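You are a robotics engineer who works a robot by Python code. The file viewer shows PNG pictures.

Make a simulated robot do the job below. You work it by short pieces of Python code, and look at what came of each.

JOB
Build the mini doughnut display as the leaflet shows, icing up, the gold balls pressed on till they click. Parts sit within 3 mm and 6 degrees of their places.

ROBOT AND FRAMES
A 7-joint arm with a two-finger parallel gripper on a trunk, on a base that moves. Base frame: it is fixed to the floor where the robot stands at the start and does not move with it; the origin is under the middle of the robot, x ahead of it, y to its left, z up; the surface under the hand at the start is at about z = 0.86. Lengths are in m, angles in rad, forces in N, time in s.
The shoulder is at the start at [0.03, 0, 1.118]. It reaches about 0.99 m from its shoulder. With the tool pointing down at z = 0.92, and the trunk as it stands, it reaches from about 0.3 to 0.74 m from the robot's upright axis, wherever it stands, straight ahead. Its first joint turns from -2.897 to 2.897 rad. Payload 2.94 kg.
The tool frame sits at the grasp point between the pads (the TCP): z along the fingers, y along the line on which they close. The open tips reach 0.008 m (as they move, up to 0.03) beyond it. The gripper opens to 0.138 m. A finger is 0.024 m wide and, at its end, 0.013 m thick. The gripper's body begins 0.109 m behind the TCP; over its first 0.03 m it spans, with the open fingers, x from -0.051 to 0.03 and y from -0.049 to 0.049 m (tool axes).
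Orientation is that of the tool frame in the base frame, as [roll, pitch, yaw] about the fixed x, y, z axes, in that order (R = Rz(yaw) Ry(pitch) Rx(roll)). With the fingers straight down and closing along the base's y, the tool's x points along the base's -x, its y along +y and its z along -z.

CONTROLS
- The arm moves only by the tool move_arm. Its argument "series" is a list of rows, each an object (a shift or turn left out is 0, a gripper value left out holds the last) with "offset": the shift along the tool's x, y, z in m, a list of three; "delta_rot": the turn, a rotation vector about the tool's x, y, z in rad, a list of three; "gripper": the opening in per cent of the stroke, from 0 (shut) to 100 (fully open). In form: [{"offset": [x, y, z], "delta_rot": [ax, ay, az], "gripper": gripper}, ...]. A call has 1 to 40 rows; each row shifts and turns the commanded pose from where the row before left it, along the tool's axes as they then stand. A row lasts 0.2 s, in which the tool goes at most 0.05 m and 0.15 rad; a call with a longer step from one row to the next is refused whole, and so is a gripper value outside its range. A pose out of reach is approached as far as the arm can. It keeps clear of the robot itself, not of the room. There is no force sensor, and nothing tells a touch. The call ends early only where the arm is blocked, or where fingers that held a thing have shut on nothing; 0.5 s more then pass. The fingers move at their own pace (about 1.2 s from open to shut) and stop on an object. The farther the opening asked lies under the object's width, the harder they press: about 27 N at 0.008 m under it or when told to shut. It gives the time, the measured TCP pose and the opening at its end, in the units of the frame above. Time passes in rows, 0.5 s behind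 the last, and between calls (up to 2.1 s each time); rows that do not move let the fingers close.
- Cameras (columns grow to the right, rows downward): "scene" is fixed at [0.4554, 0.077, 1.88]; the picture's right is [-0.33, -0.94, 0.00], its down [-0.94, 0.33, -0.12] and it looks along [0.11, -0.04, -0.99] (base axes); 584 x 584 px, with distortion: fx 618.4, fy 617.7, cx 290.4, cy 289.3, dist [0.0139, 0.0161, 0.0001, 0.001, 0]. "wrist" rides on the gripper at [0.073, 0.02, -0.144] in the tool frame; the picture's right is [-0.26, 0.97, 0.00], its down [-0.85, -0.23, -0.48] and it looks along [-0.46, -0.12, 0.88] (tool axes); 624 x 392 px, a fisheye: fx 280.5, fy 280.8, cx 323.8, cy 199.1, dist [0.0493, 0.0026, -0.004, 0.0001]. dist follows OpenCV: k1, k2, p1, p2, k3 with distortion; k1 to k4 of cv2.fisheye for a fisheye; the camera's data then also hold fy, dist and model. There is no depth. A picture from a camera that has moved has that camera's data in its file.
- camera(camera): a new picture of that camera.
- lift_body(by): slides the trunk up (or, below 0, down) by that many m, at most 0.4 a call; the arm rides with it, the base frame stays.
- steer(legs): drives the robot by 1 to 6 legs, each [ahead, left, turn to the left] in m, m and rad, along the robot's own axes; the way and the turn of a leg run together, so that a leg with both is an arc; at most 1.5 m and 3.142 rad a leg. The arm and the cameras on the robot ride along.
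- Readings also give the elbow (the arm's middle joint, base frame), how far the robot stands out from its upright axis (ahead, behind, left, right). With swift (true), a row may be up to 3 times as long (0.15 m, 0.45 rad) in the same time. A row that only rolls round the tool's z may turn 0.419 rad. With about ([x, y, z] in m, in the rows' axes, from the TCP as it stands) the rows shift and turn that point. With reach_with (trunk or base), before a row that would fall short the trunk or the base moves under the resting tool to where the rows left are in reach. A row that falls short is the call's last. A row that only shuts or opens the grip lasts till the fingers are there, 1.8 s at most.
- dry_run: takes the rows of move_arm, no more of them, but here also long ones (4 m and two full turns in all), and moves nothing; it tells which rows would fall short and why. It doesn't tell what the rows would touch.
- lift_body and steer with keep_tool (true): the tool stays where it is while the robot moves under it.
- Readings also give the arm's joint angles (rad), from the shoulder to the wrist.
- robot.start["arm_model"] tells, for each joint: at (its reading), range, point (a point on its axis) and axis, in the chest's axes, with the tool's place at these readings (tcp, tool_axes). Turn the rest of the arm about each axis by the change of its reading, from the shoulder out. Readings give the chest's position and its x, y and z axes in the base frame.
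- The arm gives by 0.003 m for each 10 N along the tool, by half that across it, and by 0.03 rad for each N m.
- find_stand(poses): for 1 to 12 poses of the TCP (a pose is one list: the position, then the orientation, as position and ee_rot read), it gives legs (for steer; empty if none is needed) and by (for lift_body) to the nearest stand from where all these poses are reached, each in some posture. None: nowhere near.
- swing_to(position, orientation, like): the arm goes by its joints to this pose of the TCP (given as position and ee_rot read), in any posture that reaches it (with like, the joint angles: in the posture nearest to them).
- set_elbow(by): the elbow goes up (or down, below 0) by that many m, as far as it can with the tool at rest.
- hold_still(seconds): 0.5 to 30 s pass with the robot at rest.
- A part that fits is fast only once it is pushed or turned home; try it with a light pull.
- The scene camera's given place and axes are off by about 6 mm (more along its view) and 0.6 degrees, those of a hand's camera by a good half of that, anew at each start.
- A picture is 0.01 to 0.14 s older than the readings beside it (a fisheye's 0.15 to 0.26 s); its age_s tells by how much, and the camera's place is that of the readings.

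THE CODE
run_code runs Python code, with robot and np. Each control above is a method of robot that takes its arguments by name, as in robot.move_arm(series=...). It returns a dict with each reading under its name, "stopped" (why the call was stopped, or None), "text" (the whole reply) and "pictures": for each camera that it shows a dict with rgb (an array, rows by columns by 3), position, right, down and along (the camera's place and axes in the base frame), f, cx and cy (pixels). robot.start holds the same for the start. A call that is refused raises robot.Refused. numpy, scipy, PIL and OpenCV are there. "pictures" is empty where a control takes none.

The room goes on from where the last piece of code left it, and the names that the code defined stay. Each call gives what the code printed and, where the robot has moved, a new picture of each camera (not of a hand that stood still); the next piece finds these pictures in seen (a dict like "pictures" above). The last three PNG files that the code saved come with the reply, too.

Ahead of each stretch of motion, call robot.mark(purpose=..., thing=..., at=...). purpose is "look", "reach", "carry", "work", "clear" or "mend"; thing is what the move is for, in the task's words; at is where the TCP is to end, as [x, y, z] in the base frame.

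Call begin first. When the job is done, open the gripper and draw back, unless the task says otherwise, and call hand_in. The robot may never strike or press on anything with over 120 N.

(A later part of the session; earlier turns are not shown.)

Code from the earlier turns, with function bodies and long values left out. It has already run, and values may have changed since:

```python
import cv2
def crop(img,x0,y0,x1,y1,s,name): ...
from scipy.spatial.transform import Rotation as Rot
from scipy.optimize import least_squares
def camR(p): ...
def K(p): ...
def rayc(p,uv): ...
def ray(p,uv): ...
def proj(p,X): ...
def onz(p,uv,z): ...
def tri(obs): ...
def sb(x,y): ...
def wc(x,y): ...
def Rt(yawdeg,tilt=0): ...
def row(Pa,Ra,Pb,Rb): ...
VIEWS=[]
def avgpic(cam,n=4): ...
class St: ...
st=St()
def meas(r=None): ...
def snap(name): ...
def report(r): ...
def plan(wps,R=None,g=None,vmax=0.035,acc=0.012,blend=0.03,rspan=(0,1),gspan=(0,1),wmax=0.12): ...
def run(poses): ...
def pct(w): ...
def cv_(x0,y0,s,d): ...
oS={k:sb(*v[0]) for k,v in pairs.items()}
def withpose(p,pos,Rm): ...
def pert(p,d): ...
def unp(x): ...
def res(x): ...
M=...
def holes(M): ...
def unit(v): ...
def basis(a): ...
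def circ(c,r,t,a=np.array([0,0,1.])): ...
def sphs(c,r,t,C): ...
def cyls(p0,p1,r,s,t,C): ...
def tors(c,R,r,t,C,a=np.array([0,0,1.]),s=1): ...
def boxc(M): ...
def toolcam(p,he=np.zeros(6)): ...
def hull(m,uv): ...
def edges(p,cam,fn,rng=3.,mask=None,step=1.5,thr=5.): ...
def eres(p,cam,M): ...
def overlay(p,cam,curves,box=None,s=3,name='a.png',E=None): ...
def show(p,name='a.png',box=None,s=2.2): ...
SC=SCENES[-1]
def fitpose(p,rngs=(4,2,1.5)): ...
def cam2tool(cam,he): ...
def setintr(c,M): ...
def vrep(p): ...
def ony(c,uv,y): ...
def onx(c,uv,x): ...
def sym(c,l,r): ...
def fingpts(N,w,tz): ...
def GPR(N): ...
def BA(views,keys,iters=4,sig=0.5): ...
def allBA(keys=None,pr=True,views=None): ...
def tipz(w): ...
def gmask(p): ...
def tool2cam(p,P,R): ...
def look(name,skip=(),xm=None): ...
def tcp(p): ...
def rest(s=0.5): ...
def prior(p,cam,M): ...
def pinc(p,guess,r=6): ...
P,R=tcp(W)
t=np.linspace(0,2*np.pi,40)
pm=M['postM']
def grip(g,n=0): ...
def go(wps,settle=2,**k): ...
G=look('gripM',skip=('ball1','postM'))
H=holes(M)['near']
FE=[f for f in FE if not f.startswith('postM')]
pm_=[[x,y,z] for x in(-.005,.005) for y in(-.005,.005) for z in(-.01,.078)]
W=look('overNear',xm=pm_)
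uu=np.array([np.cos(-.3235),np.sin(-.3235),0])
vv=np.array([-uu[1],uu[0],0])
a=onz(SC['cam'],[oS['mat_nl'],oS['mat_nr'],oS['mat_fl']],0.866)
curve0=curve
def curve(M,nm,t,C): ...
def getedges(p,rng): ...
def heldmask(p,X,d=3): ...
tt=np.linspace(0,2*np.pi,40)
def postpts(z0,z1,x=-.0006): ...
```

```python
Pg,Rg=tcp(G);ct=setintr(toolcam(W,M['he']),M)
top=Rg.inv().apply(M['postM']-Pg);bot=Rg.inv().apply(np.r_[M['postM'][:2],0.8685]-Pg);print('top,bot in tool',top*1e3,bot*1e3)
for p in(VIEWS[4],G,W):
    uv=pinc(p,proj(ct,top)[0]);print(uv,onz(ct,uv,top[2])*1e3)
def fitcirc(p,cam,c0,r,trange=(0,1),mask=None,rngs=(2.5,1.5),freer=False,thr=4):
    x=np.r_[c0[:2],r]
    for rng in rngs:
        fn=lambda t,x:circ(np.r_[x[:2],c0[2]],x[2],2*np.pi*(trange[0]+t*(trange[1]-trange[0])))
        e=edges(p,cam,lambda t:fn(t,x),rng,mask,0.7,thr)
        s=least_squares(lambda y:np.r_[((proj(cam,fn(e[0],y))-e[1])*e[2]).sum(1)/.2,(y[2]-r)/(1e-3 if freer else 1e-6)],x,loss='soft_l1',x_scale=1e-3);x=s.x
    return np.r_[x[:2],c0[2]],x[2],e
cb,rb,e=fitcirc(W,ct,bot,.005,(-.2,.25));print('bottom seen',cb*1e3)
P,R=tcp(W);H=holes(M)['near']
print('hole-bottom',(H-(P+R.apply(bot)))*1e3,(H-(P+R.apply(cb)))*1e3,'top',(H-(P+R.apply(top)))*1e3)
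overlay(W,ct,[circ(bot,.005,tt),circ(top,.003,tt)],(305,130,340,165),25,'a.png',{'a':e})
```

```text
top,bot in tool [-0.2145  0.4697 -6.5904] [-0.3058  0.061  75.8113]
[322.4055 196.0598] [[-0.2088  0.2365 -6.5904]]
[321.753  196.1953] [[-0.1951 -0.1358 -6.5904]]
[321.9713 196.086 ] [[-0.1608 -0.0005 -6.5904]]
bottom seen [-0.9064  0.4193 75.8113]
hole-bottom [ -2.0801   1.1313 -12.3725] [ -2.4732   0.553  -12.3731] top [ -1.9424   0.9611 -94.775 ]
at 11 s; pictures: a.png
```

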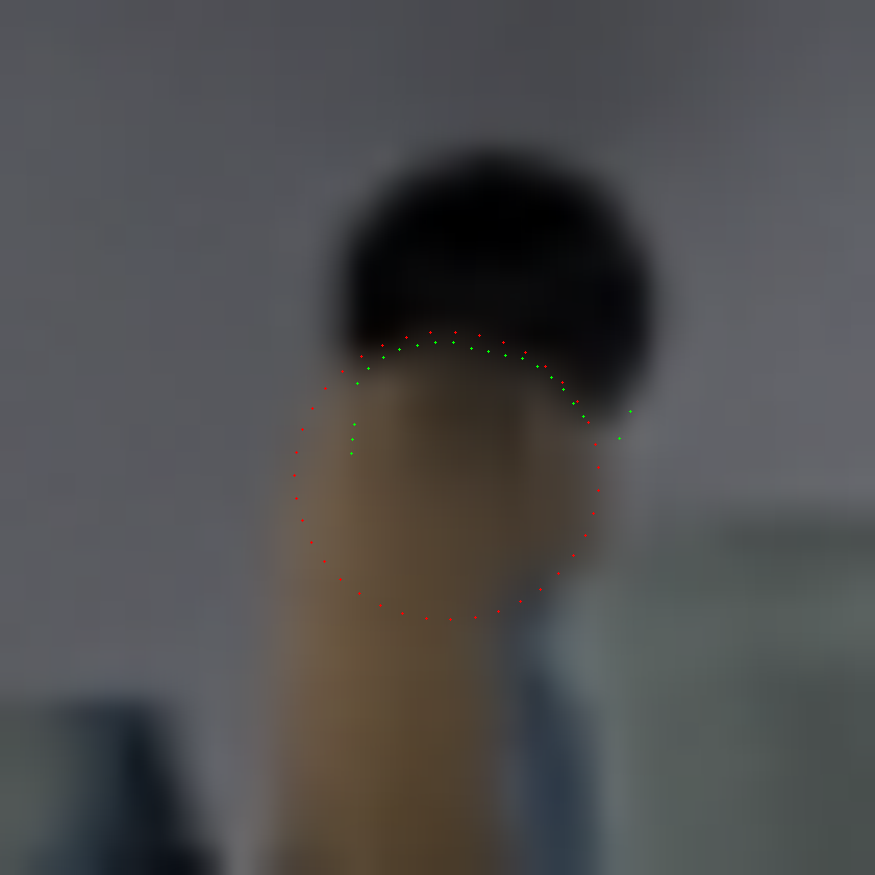

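```python
def look(name,skip=(),xm=None):
    p=snap(name);p['feats']=[f for f in FE if not f.startswith(tuple(skip))] if skip else list(FE)
    P2,R2=cam2tool(p,M['gv']);p['cam']=tool2cam(p,(p['tp']+P2)/2,Rot.concatenate([p['tR'],R2]).mean())
    if xm is not None: p['xmask']=heldmask(p,xm)
    fitpose(p,(3.5,2,1.5));vrep(p);return p
bot=np.array([-.0004,0,.0758])
go([st.P+[-.00215,.0011,-.009]])
W=look('overNear2',xm=postpts(-.006,.076));P,R=tcp(W)
print('hole-bottom',(H-(P+R.apply(bot)))*1e3)
overlay(W,W['cam'],[circ(P+R.apply(bot),.005,tt),circ(H,.0054,tt)],(305,130,340,165),25,'a.png',W['E'])
```

```text
t 12.3 stop None P [ 0.4556 -0.1227  0.9881] P-cmd mm [ 0.2 -1.9  0.1] rot err mrad [ 2.4  1.1 -0.7] w 0.0096
overNear2 cam in tool [ 0.0723  0.0209 -0.1428] [-0.3469 -0.453   1.7924]
overNear2 535 0.185 P [ 0.4548 -0.1216  0.9862] -read [-0.8  1.1 -1.9] [-0.9 -1.  -0.8] -cmd [-0.7 -0.8 -1.8] R-read [-0.2 -8.3 -0.3] [-0.8 -9.4 -1.3] -cmd [ 2.1 -7.2 -1.1]
hole-bottom [ 1.9007 -0.205  -1.7506]
at 12 s; pictures: scene, wrist, a.png
```

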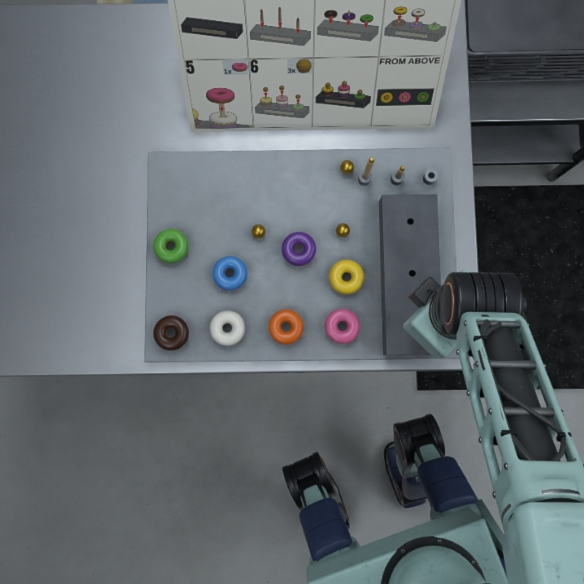

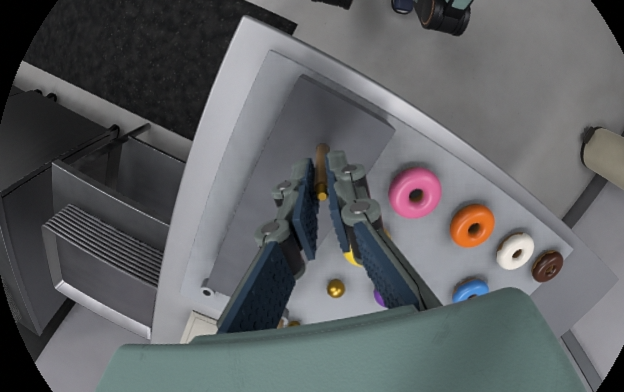

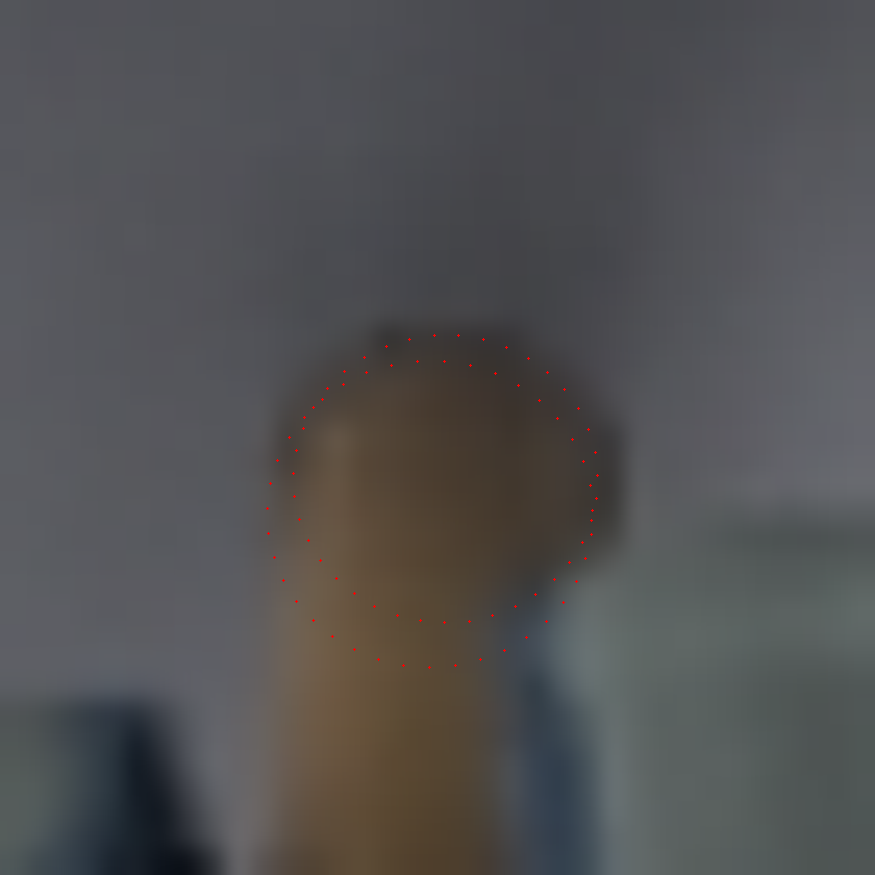

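```python
def byfeat(p):
    c=p['cam'];print({nm:(len(e[0]),round(float(np.median(((proj(c,curve(M,nm,e[0],c['position']))-e[1])*e[2]).sum(1))),2)) for nm,e in p['E'].items()})
byfeat(VIEWS[-2]);byfeat(W)
def fitpose(p,rngs=(3.5,2,1.5),sr=0.0004,R0=None):
    P2,R2=cam2tool(p,M['gv']);Rr=R0 or Rot.concatenate([p['tR'],R2]).mean()
    for rng in rngs:
        getedges(p,rng);c0=p['cam']
        for it in range(6):
            def f(x):
                c=pert(p['cam'],x);return eres(p,c,M),(cam2tool(c,M['he'])[1]*Rr.inv()).as_rotvec()/(sr if rng>1.6 else 2.5*sr)
            e0,p0=f(np.zeros(6));w=np.r_[1/np.sqrt(1+(e0/(.25 if rng<3 else .6))**2)/.5,np.ones(3)];r0=np.r_[e0,p0]
            J=np.array([(np.concatenate(f(np.eye(6)[j]*1e-6))-r0)/1e-6 for j in range(6)]).T*w[:,None]
            p['cam']=pert(p['cam'],-np.linalg.solve(J.T@J+np.eye(6)*1e4,J.T@(r0*w)))
    r=eres(p,p['cam'],M);return len(r),np.median(np.abs(r))
Pp,Rp=tcp(VIEWS[-2])
W['cam']=tool2cam(W,Pp+[-.003,.0011,-.009],Rp);print(fitpose(W,sr=.0001,R0=Rp));vrep(W);byfeat(W)
P,R=tcp(W);print('hole-bottom',(H-(P+R.apply(bot)))*1e3)
show(W,'a.png',(230,50,450,230),6)
show(VIEWS[-2],'b.png',(230,50,450,230),6)
AM=robot.start['arm_model']
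def fk(q):
    P=np.array(AM['tcp']);R=Rot.from_matrix(np.array(AM['tool_axes']).T)
    for i in range(6,-1,-1):
        r=Rot.from_rotvec(unit(np.array(AM['axis'][i]))*(q[i]-AM['at'][i]));o=np.array(AM['point'][i]);P=o+r.apply(P-o);R=r*R
    return P+[0.069,0,1.1183],R
for p in VIEWS[1:]:
    Pf,Rf=fk(p['q']);P_,R_=tcp(p);print(p['name'],p['q'],np.round((P_-Pf)*1e3,1),np.round((R_*Rf.inv()).as_rotvec()*1e3,1))
```

```text
{'h_near': (26, 0.21), 'e_0': (78, 0.12), 'e_2': (16, 0.29), 'b_3': (57, -0.04), 'orange': (90, -0.08), 'white': (69, -0.03), 'brown': (61, -0.16), 'pink': (69, 0.08), 'ball2': (37, 0.04)}
{'e_0': (77, -0.03), 'e_2': (16, 0.12), 'b_3': (60, 0.03), 'e_3': (68, -0.1), 'orange': (90, -0.12), 'white': (67, 0.0), 'brown': (64, -0.12), 'pink': (55, 0.03), 'ball2': (38, -0.32)}
(530, np.float64(0.21562109835995888))
overNear2 530 0.216 P [ 0.4555 -0.1218  0.9871] -read [-0.1  0.9 -1. ] [-0.1 -1.2  0.1] -cmd [ 0.1 -1.  -0.9] R-read [-0.4  0.2  0.1] [-0.9 -0.9 -0.9] -cmd [ 2.   1.3 -0.7]
{'e_0': (74, 0.15), 'e_2': (16, 0.33), 'b_3': (60, 0.1), 'e_3': (66, -0.48), 'orange': (90, -0.12), 'white': (66, -0.05), 'brown': (65, -0.13), 'pink': (55, 0.1), 'ball2': (38, -0.03)}
hole-bottom [ 1.7909 -0.0159 -2.6727]
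afterdrive [-0.164, 0.072, -0.105, 1.822, 0.009, 1.248, 0.058] [-0.   0.4 -0.6] [-2.5  1.1  1.8]
way1 [0.159, 0.456, -0.187, 1.491, 0.091, 1.21, -0.625] [-1.   1.3 -0.2] [-3.2 -4.  -7.2]
preM [0.326, 0.841, -0.141, 1.023, 0.11, 1.288, -0.887] [-0.5 -0.2 -0.9] [-1.7 -2.3  1.3]
atM3 [0.325, 0.883, -0.133, 1.093, 0.112, 1.176, -0.89] [-0.7 -0.1  0.3] [ 1.3 -0.8 -0.8]
gripM [0.325, 0.883, -0.133, 1.093, 0.112, 1.176, -0.89] [-0.6 -0.3  0.2] [ 1.9 -0.  -0.9]
overNear [0.208, 0.164, -0.131, 2.107, 0.03, 0.874, -0.792] [-0.8 -0.1 -0.2] [-0.1  0.3  0.2]
overNear2 [0.209, 0.171, -0.131, 2.131, 0.031, 0.845, -0.794] [-0.4  0.1 -0.4] [-0.1 -1.8  0.3]
at 12 s; pictures: a.png, b.png
```

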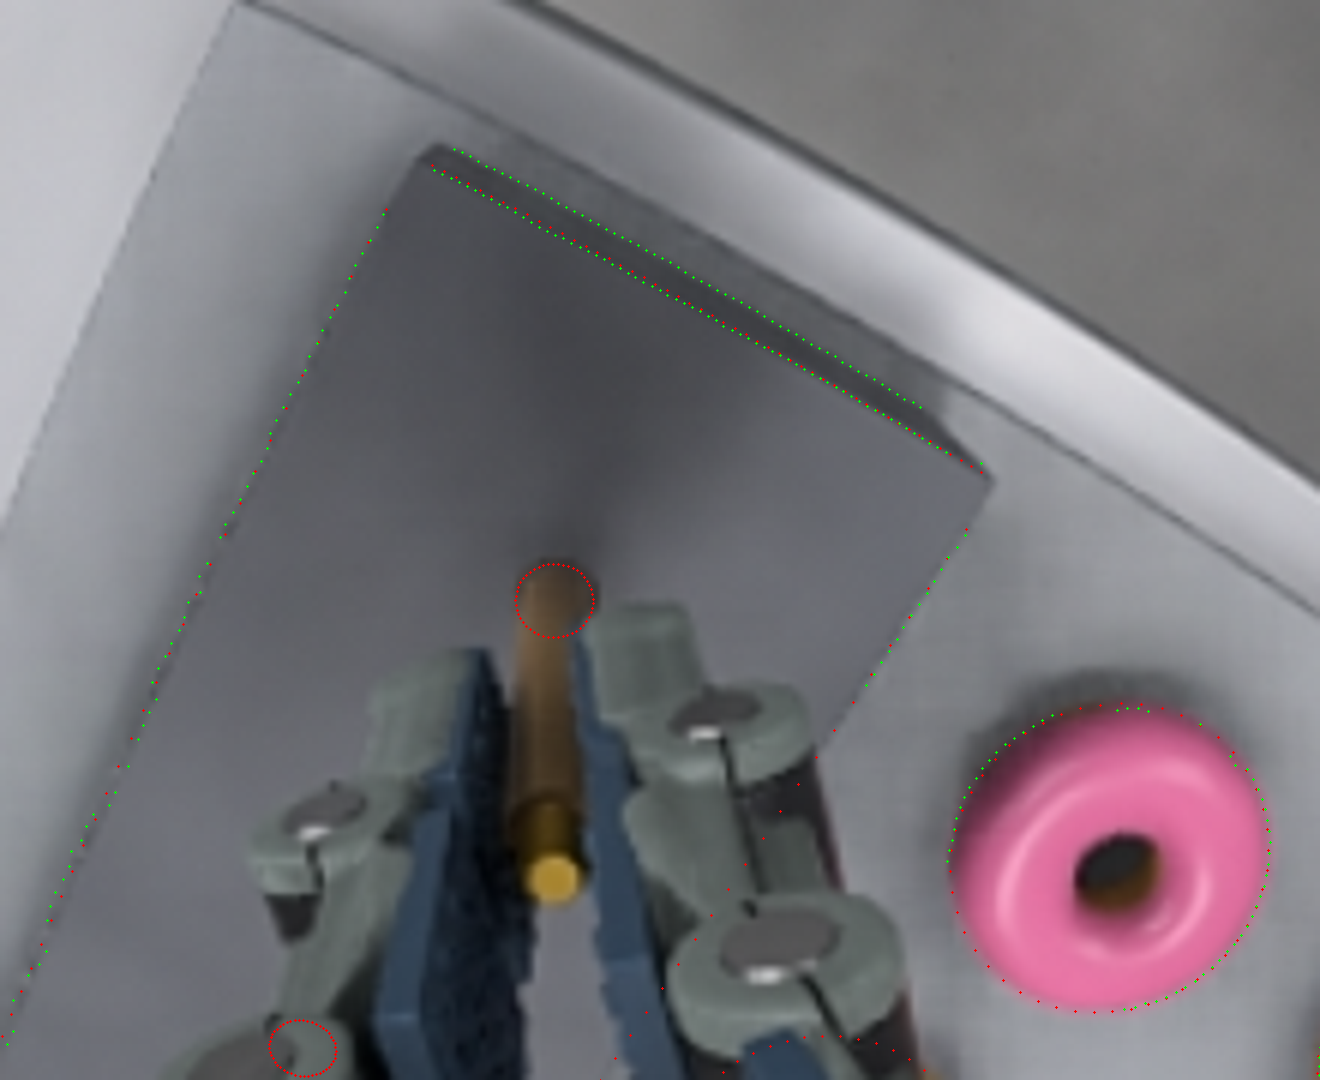

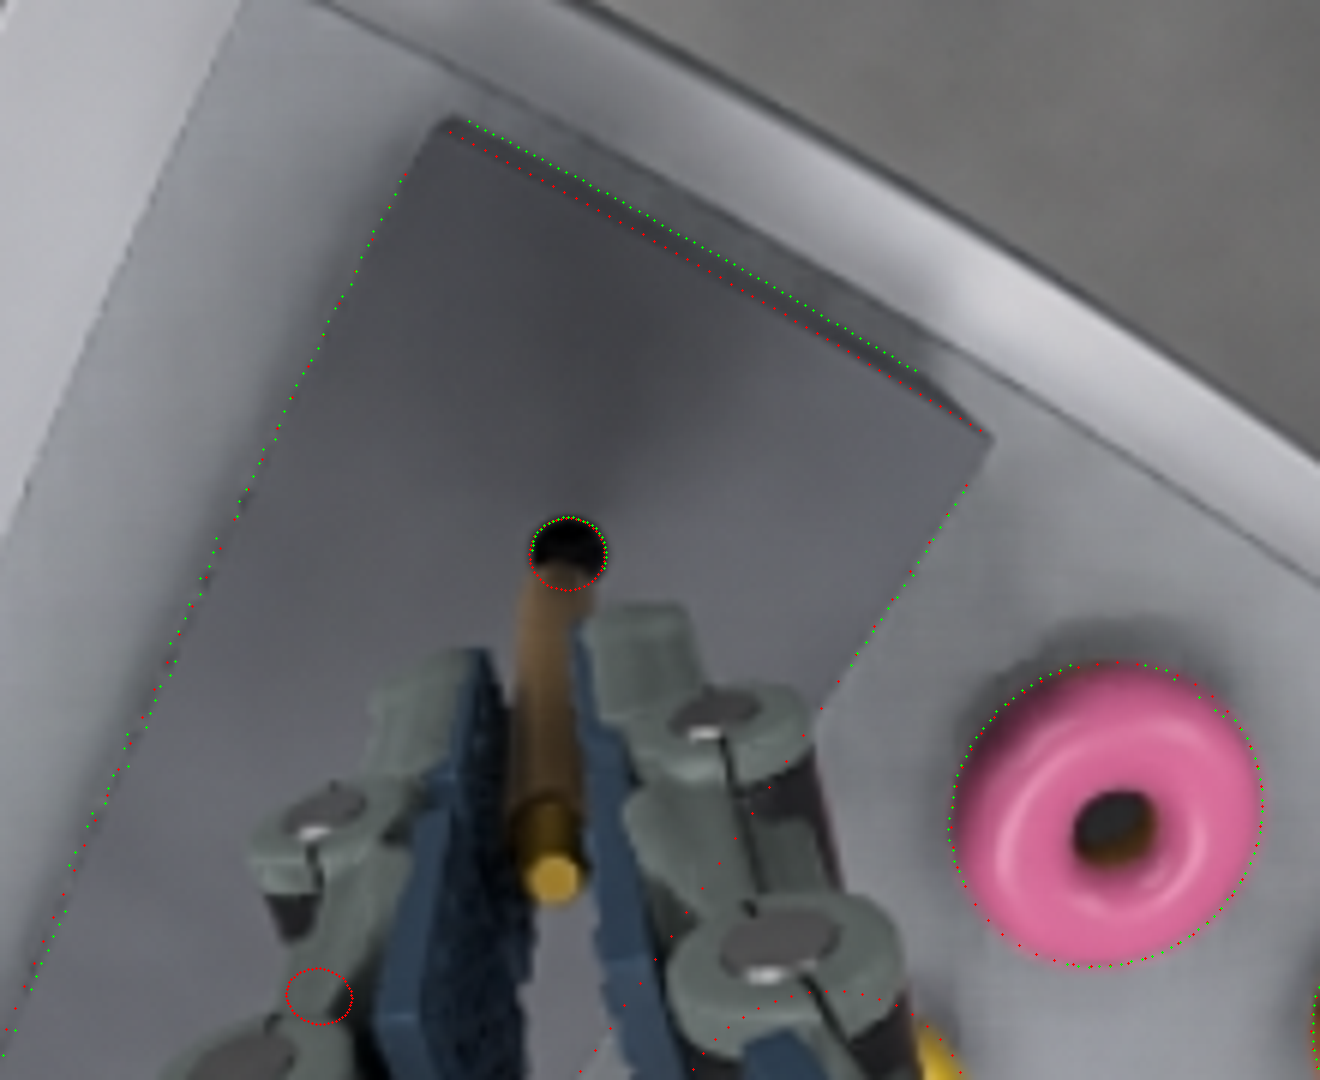

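```python
def steps(ds,g=None,settle=1):
    P=st.P.copy();ps=[]
    for d in ds: P=P+np.array(d)*1e-3;ps.append((P.copy(),st.R,g))
    return run(ps+[(P,st.R,None)]*settle)
steps([[1.6,0.1,-0.3],[0,0,-0.7],[0,0,-3],[0,0,-3.5]],settle=2)
W=look('inNear1',skip=('h_near',));P,R=tcp(W)
print('hole-bottom',(H-(P+R.apply(bot)))*1e3,pinc(W,[322,196]))
crop(W['rgb'],280,110,370,215,10,'a.png')
```

```text
t 13.7 stop None P [ 0.4562 -0.1217  0.9813] P-cmd mm [-0.8 -1.   0.8] rot err mrad [ 0.5  0.3 -0.7] w 0.0096
inNear1 cam in tool [ 0.0721  0.0195 -0.1433] [-0.3472 -0.4504  1.794 ]
inNear1 544 0.24 P [ 0.4566 -0.1216  0.9798] -read [ 0.4  0.1 -1.5] [-0.1 -0.9 -0.7] -cmd [-0.4 -0.9 -0.7] R-read [ 1.3  0.3 -0.3] [-0.9 -2.9 -0.3] -cmd [ 1.8  0.5 -1. ]
hole-bottom [ 0.6585 -0.2275  4.6322] [321.8248 195.5987]
at 14 s; pictures: scene, wrist, a.png
```

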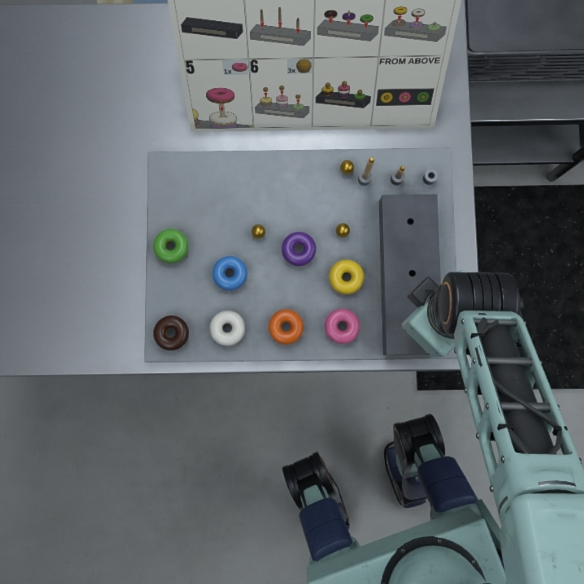

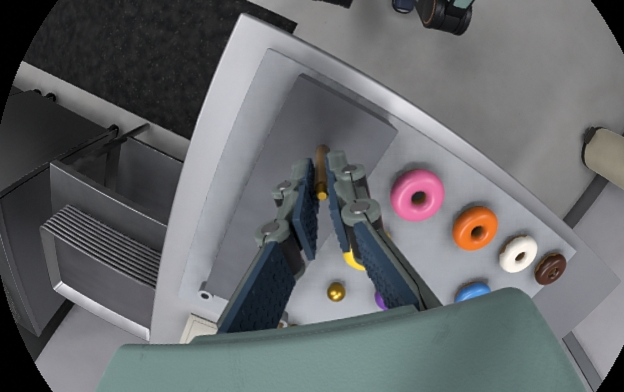

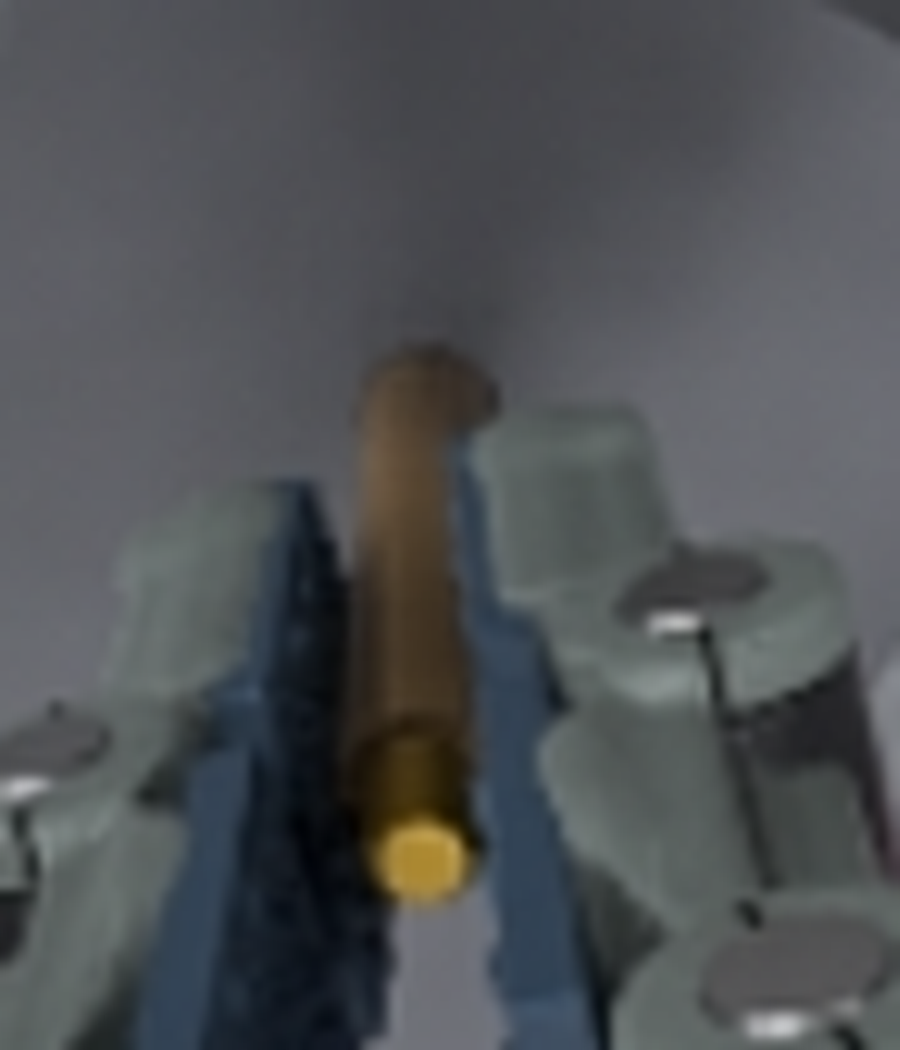

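```python
robot.mark(purpose='work',thing='medium post',at=[H[0],H[1],0.952])
steps([[0.6,-0.2,-4],[0,0,-8],[0,0,-8],[0,0,-4],[0,0,-2.5],[0,0,-1.5]],settle=2)
W=look('inNear2',skip=('h_near',));P,R=tcp(W)
print('hole-bottom',(H-(P+R.apply(bot)))*1e3,pinc(W,[322,196]))
crop(W['rgb'],280,110,370,215,10,'a.png')
```

```text
t 15.4 stop None P [ 0.4592 -0.12    0.9591] P-cmd mm [1.6 0.9 6.6] rot err mrad [ 4.1 -0.3 -1.7] w 0.0096
inNear2 cam in tool [ 0.0739  0.0191 -0.1431] [-0.3454 -0.4553  1.7917]
inNear2 549 0.237 P [ 0.458  -0.1209  0.9586] -read [-1.2 -0.9 -0.5] [-0.7 -0.3  0.3] -cmd [0.4 0.1 6.1] R-read [-0.8 -2.  -0. ] [ 0.7 -2.  -0.9] -cmd [ 3.3 -2.3 -1.8]
hole-bottom [-1.0016 -1.0568 25.8806] [321.9448 198.2623]
at 15 s; pictures: scene, wrist, a.png
```

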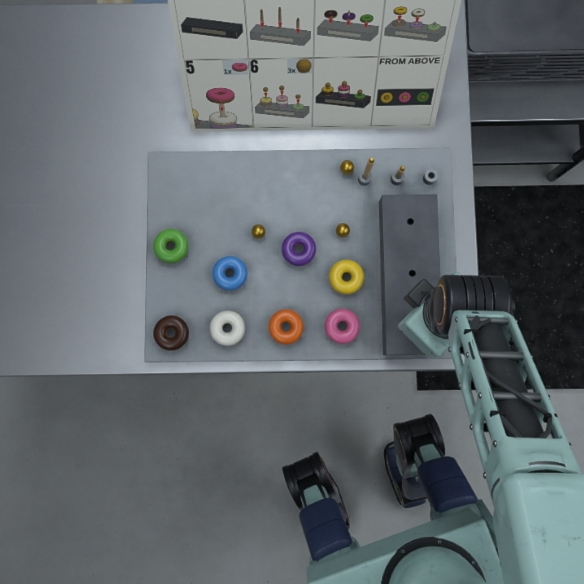

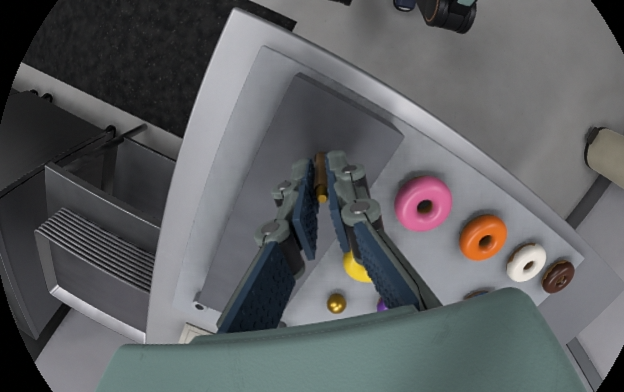

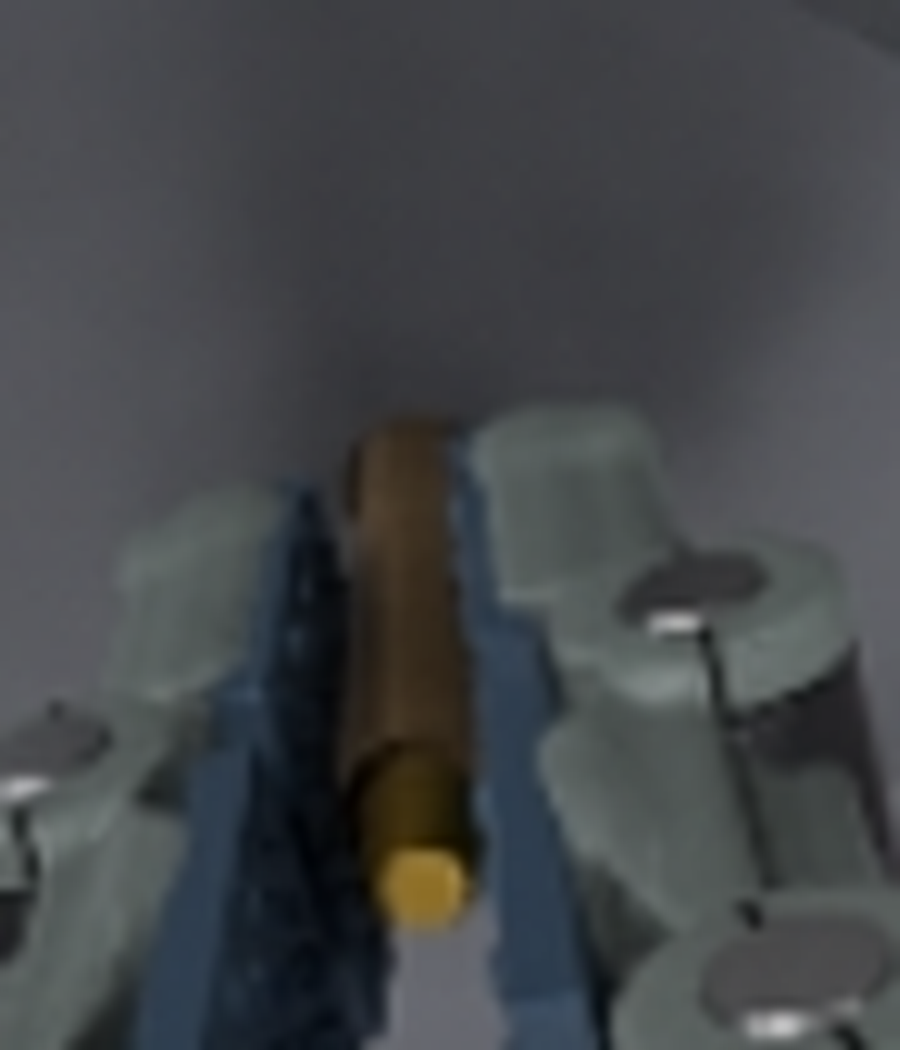

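```python
crop(SC['rgb'],300,45,450,135,9,'a.png')
crop(VIEWS[1]['rgb'],195,270,425,345,6,'b.png')
crop(VIEWS[3]['rgb'],270,215,430,325,8,'c.png')
```

```text
at 15 s; pictures: a.png, b.png, c.png
```

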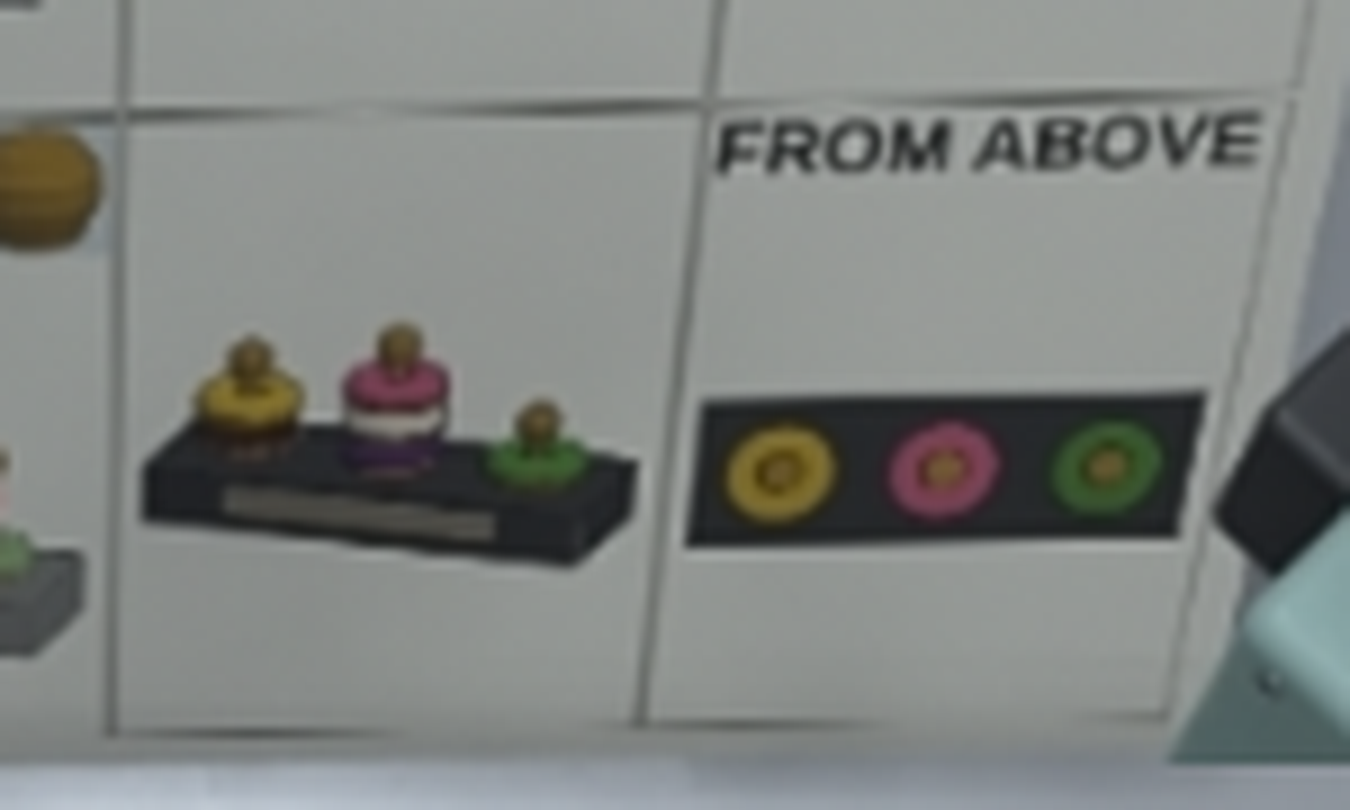

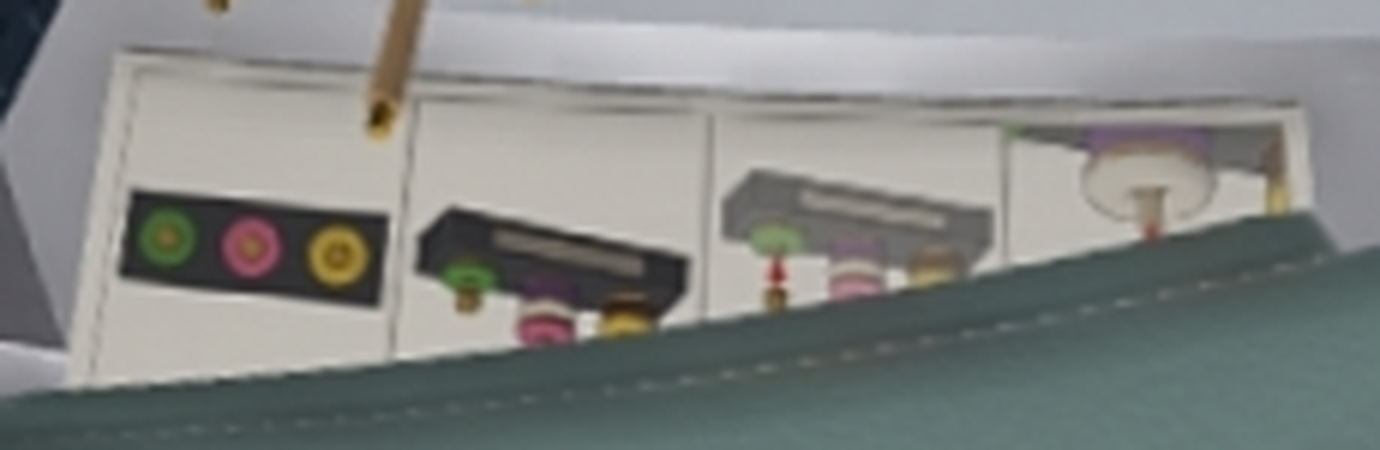

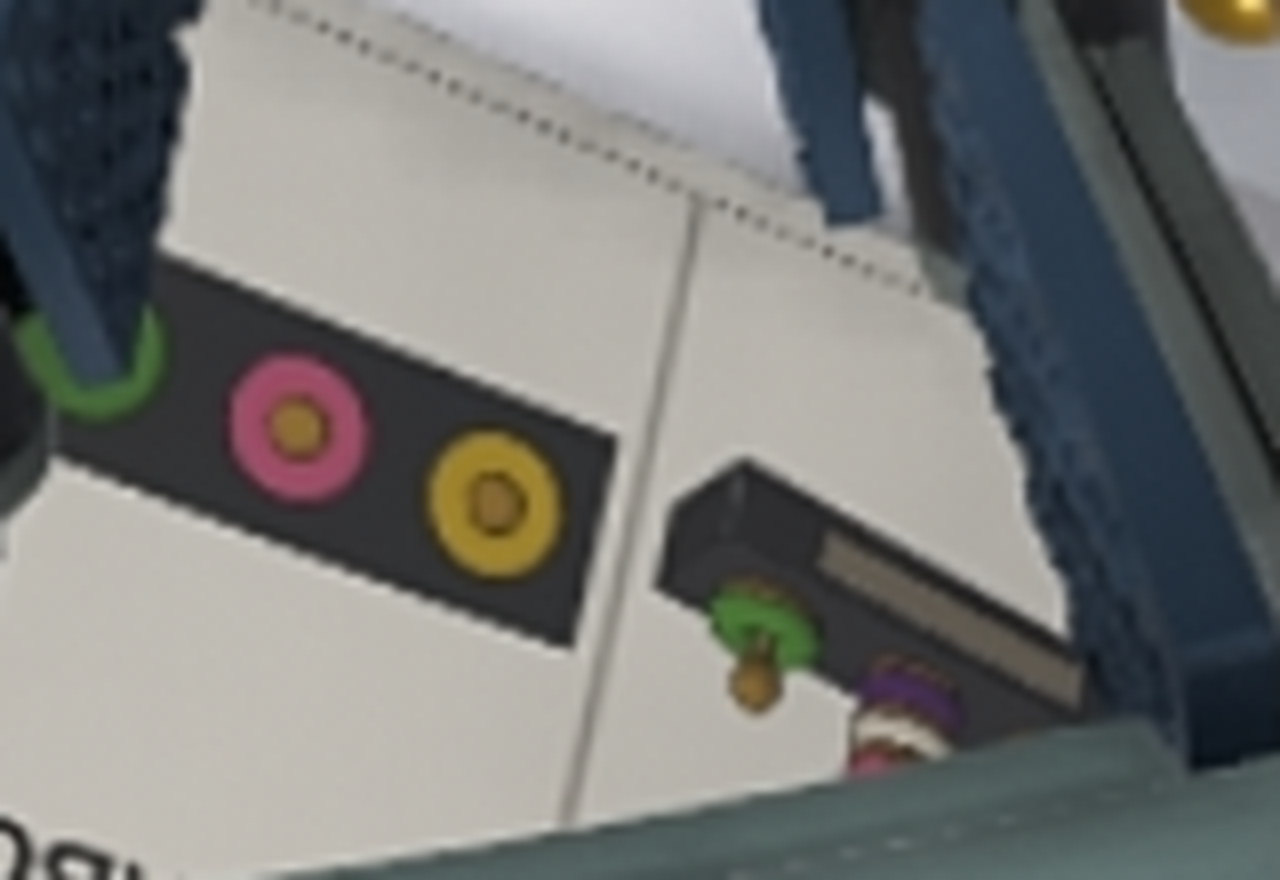

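```python
steps([[-0.3,-0.2,5],[0,0,3],[0,0,2]],settle=2)
W=look('pullNear',skip=('h_near',));P,R=tcp(W)
print('hole-bottom',(H-(P+R.apply(bot)))*1e3,pinc(W,[322,197]))
crop(W['rgb'],280,110,370,215,10,'a.png')
```

```text
t 16.5 stop None P [ 0.4559 -0.1213  0.9617] P-cmd mm [-1.4 -0.2 -0.8] rot err mrad [4.2 1.9 1.3] w 0.0096
pullNear cam in tool [ 0.072   0.0198 -0.1437] [-0.3448 -0.458   1.7955]
pullNear 537 0.232 P [ 0.4568 -0.1211  0.9616] -read [ 0.9  0.2 -0.1] [-0.3 -0.3 -0. ] -cmd [-0.6  0.  -0.9] R-read [-1.2 -2.4 -2.2] [ 0.8 -0.9  1.2] -cmd [ 2.9 -0.5 -0.9]
hole-bottom [ 0.4003 -0.7967 22.8253] [321.9071 196.4762]
at 17 s; pictures: scene, wrist, a.png
```

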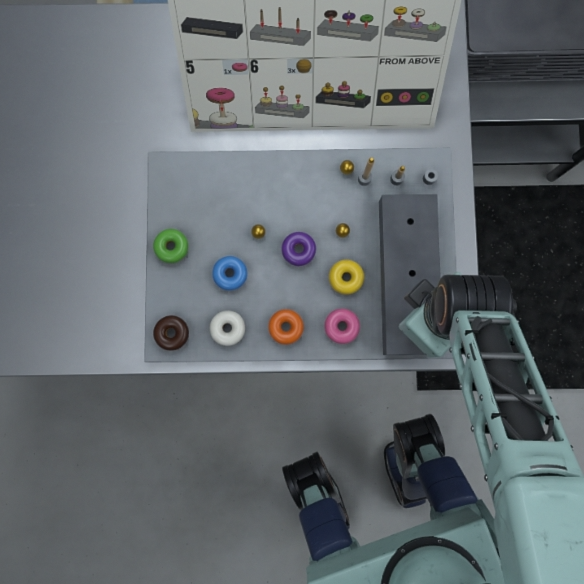

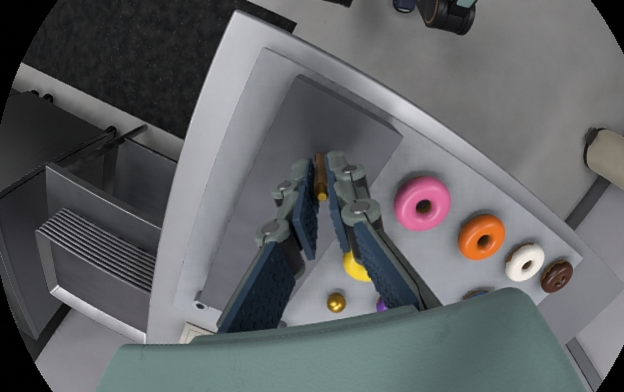

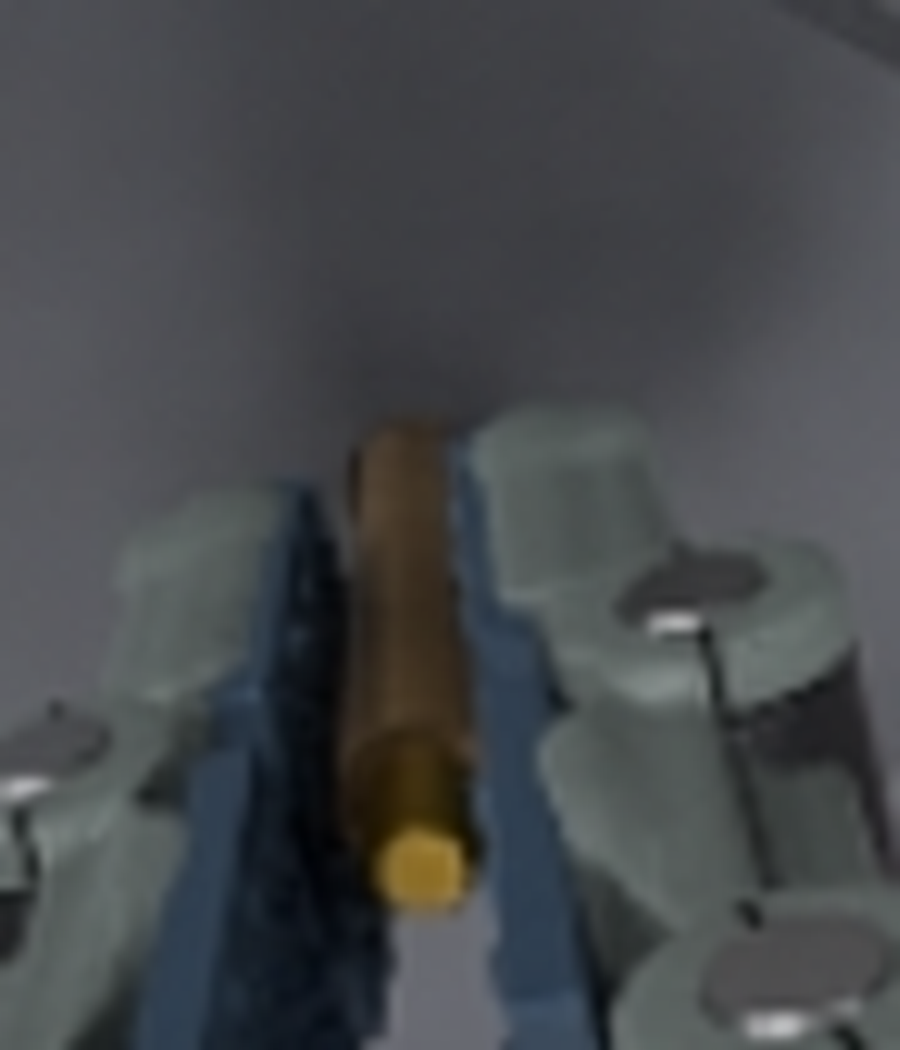

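```python
steps([[0.3,0,1.5],[0,0,1.5]],settle=2)
W=look('pullNear2',skip=('h_near',));P,R=tcp(W)
print('hole-bottom',(H-(P+R.apply(bot)))*1e3,pinc(W,[322,197]))
crop(W['rgb'],280,110,370,215,10,'a.png')
```

```text
t 17.6 stop None P [ 0.458  -0.1214  0.9671] P-cmd mm [ 0.4 -0.3  1.6] rot err mrad [3.3 3.8 1.3] w 0.0096
pullNear2 cam in tool [ 0.0723  0.0212 -0.1426] [-0.3462 -0.4574  1.7948]
pullNear2 533 0.249 P [ 0.4572 -0.1209  0.9654] -read [-0.8  0.5 -1.7] [-1.2 -1.4 -0.6] -cmd [-0.5  0.2 -0.1] R-read [-0.5 -2.7 -1.6] [ 0.5 -1.1  0.9] -cmd [ 2.8  1.1 -0.3]
hole-bottom [ 0.1305 -0.9941 19.0864] [321.8864 196.726 ]
at 18 s; pictures: scene, wrist, a.png
```

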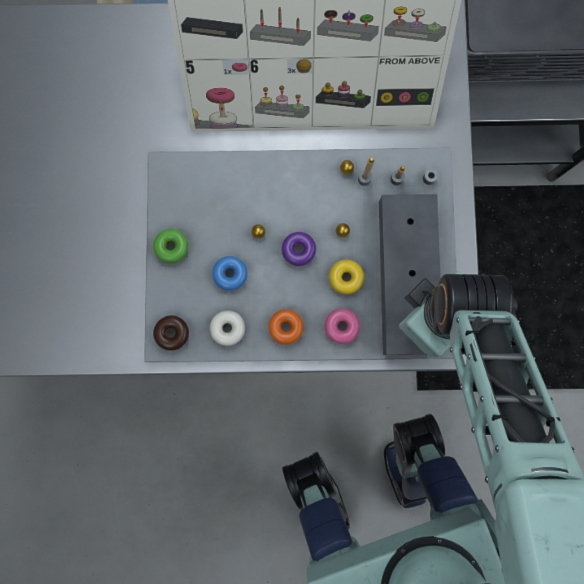

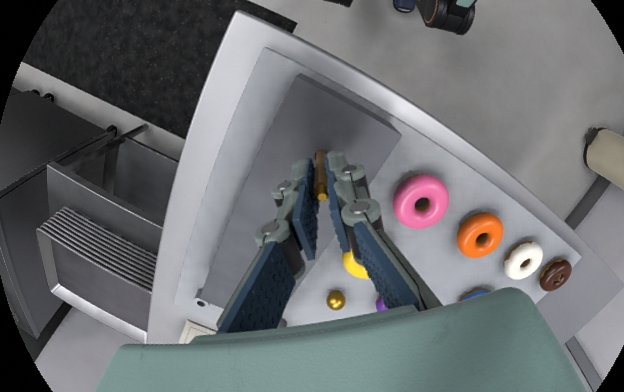

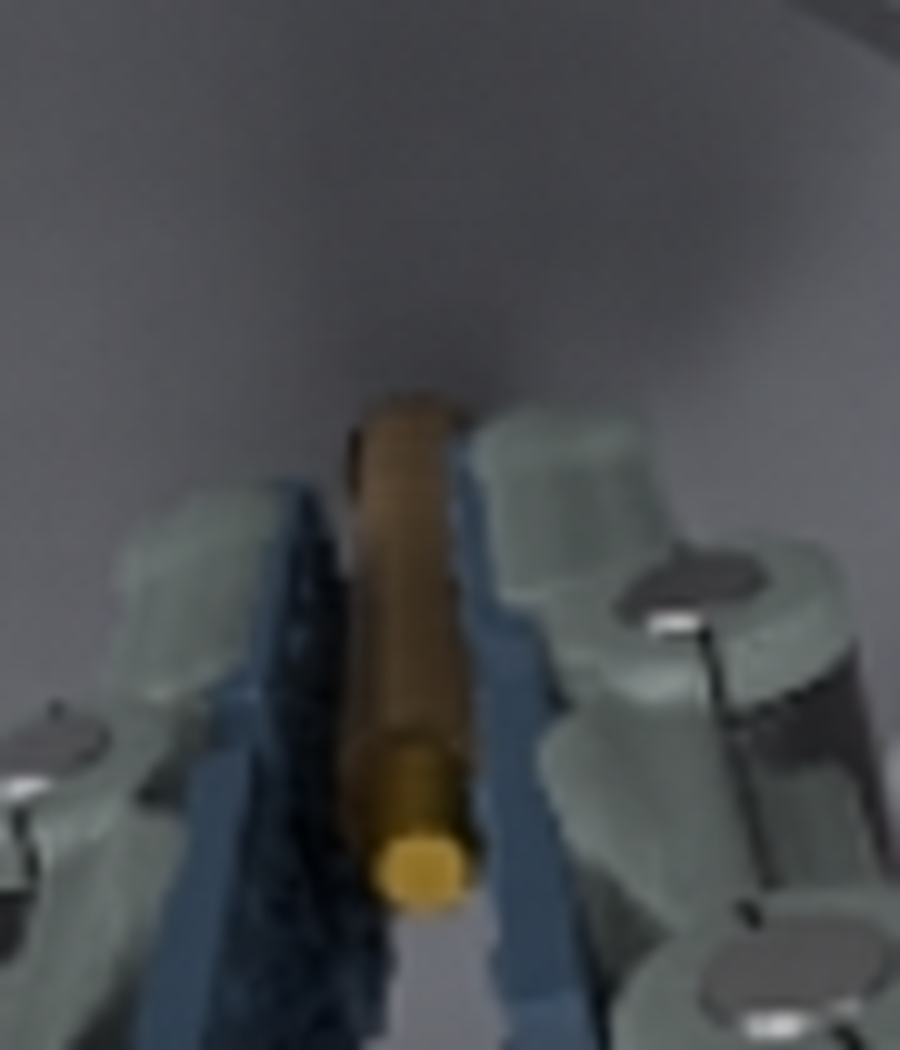

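```python
steps([[-0.2,-0.7,-4],[-0.3,-0.1,-4],[-0.3,0,-4],[0,0,-3],[0,0,-2]],settle=2)
W=look('pressNear2',skip=('h_near',));P,R=tcp(W)
print('hole-bottom',(H-(P+R.apply(bot)))*1e3,pinc(W,[322,199],8))
crop(W['rgb'],280,110,370,215,10,'a.png')
```

```text
t 19.1 stop None P [ 0.4578 -0.1233  0.9532] P-cmd mm [ 1.  -1.4  4.7] rot err mrad [ 5.4 -0.8 -2.7] w 0.0096
pressNear2 cam in tool [ 0.0725  0.0205 -0.1438] [-0.3474 -0.4536  1.7918]
pressNear2 549 0.259 P [ 0.4576 -0.1221  0.9537] -read [-0.2  1.2  0.5] [-0.3 -0.5  0.5] -cmd [ 0.7 -0.2  5.2] R-read [ 0.4 -1.9  0.6] [-0.2 -2.2 -0.8] -cmd [ 5.8 -2.6 -2.1]
hole-bottom [-0.5522  0.0257 30.7521] [321.6284 202.2055]
at 19 s; pictures: scene, wrist, a.png
```

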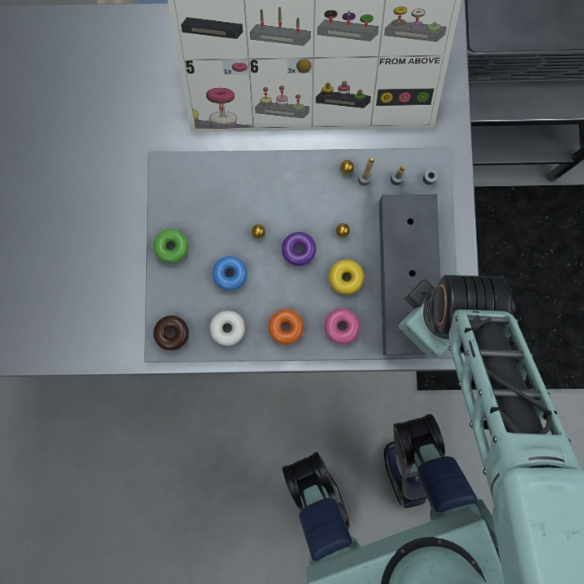

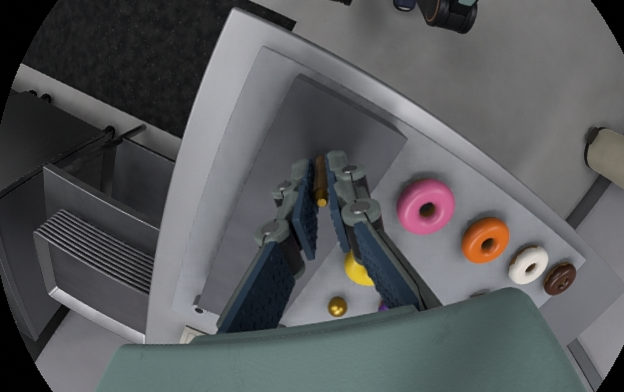

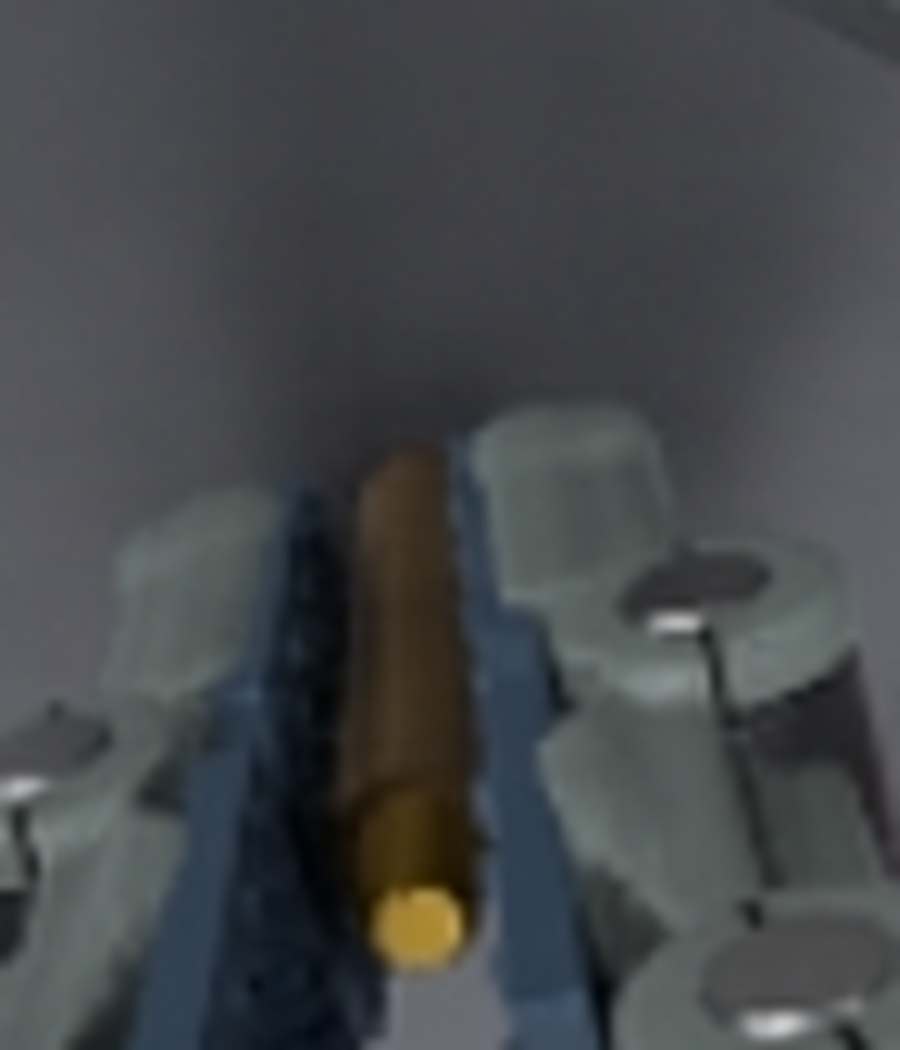

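```python
robot.mark(purpose='clear',thing='medium post',at=[H[0],H[1],1.02])
steps([[0,0,5]],settle=0) if False else None
run([(st.P+[0,0,.0045],st.R,None),(st.P+[0,0,.0045],st.R,pct(0.030))])
pl=M['postL']
robot.mark(purpose='reach',thing='long post',at=[pl[0],pl[1],0.955])
tg=np.r_[pl[0],pl[1]+.0004,0.9565]
go([np.r_[st.P[:2],1.035],np.r_[tg[:2],1.035],tg],blend=[0.03,0.025],acc=0.008)
W=look('atL');P,R=tcp(W);print('post in tool',R.inv().apply(M['postL']-P)*1e3)
g=proj(W['cam'],M['postL'])[0];print(g,pinc(W,g))
show(W,'a.png');show(W,'b.png',(270,110,390,230),8)
```

```text
t 20.0 stop None P [ 0.4567 -0.1209  0.9526] P-cmd mm [-0.1  1.  -0.4] rot err mrad [ 0.4  0.2 -2.7] w 0.0296
t 23.7 stop None P [ 0.7191 -0.138   0.9551] P-cmd mm [ 0.2  0.3 -1.4] rot err mrad [ 0.4  0.2 -2.7] w 0.0296
atL cam in tool [ 0.0727  0.0181 -0.1442] [-0.3491 -0.4528  1.7921]
atL 684 0.207 P [ 0.7185 -0.1391  0.9568] -read [-0.6 -1.1  1.7] [-1.5 -0.7  1.4] -cmd [-0.3 -0.8  0.3] R-read [0.7 0.1 1. ] [-1.5 -0.2 -0.5] -cmd [ 1.1  0.3 -1.8]
post in tool [ -0.4584   0.2368 -13.0934]
[322.5145 202.2221] [322.0824 204.2971]
at 24 s; pictures: scene, wrist, a.png, b.png
```

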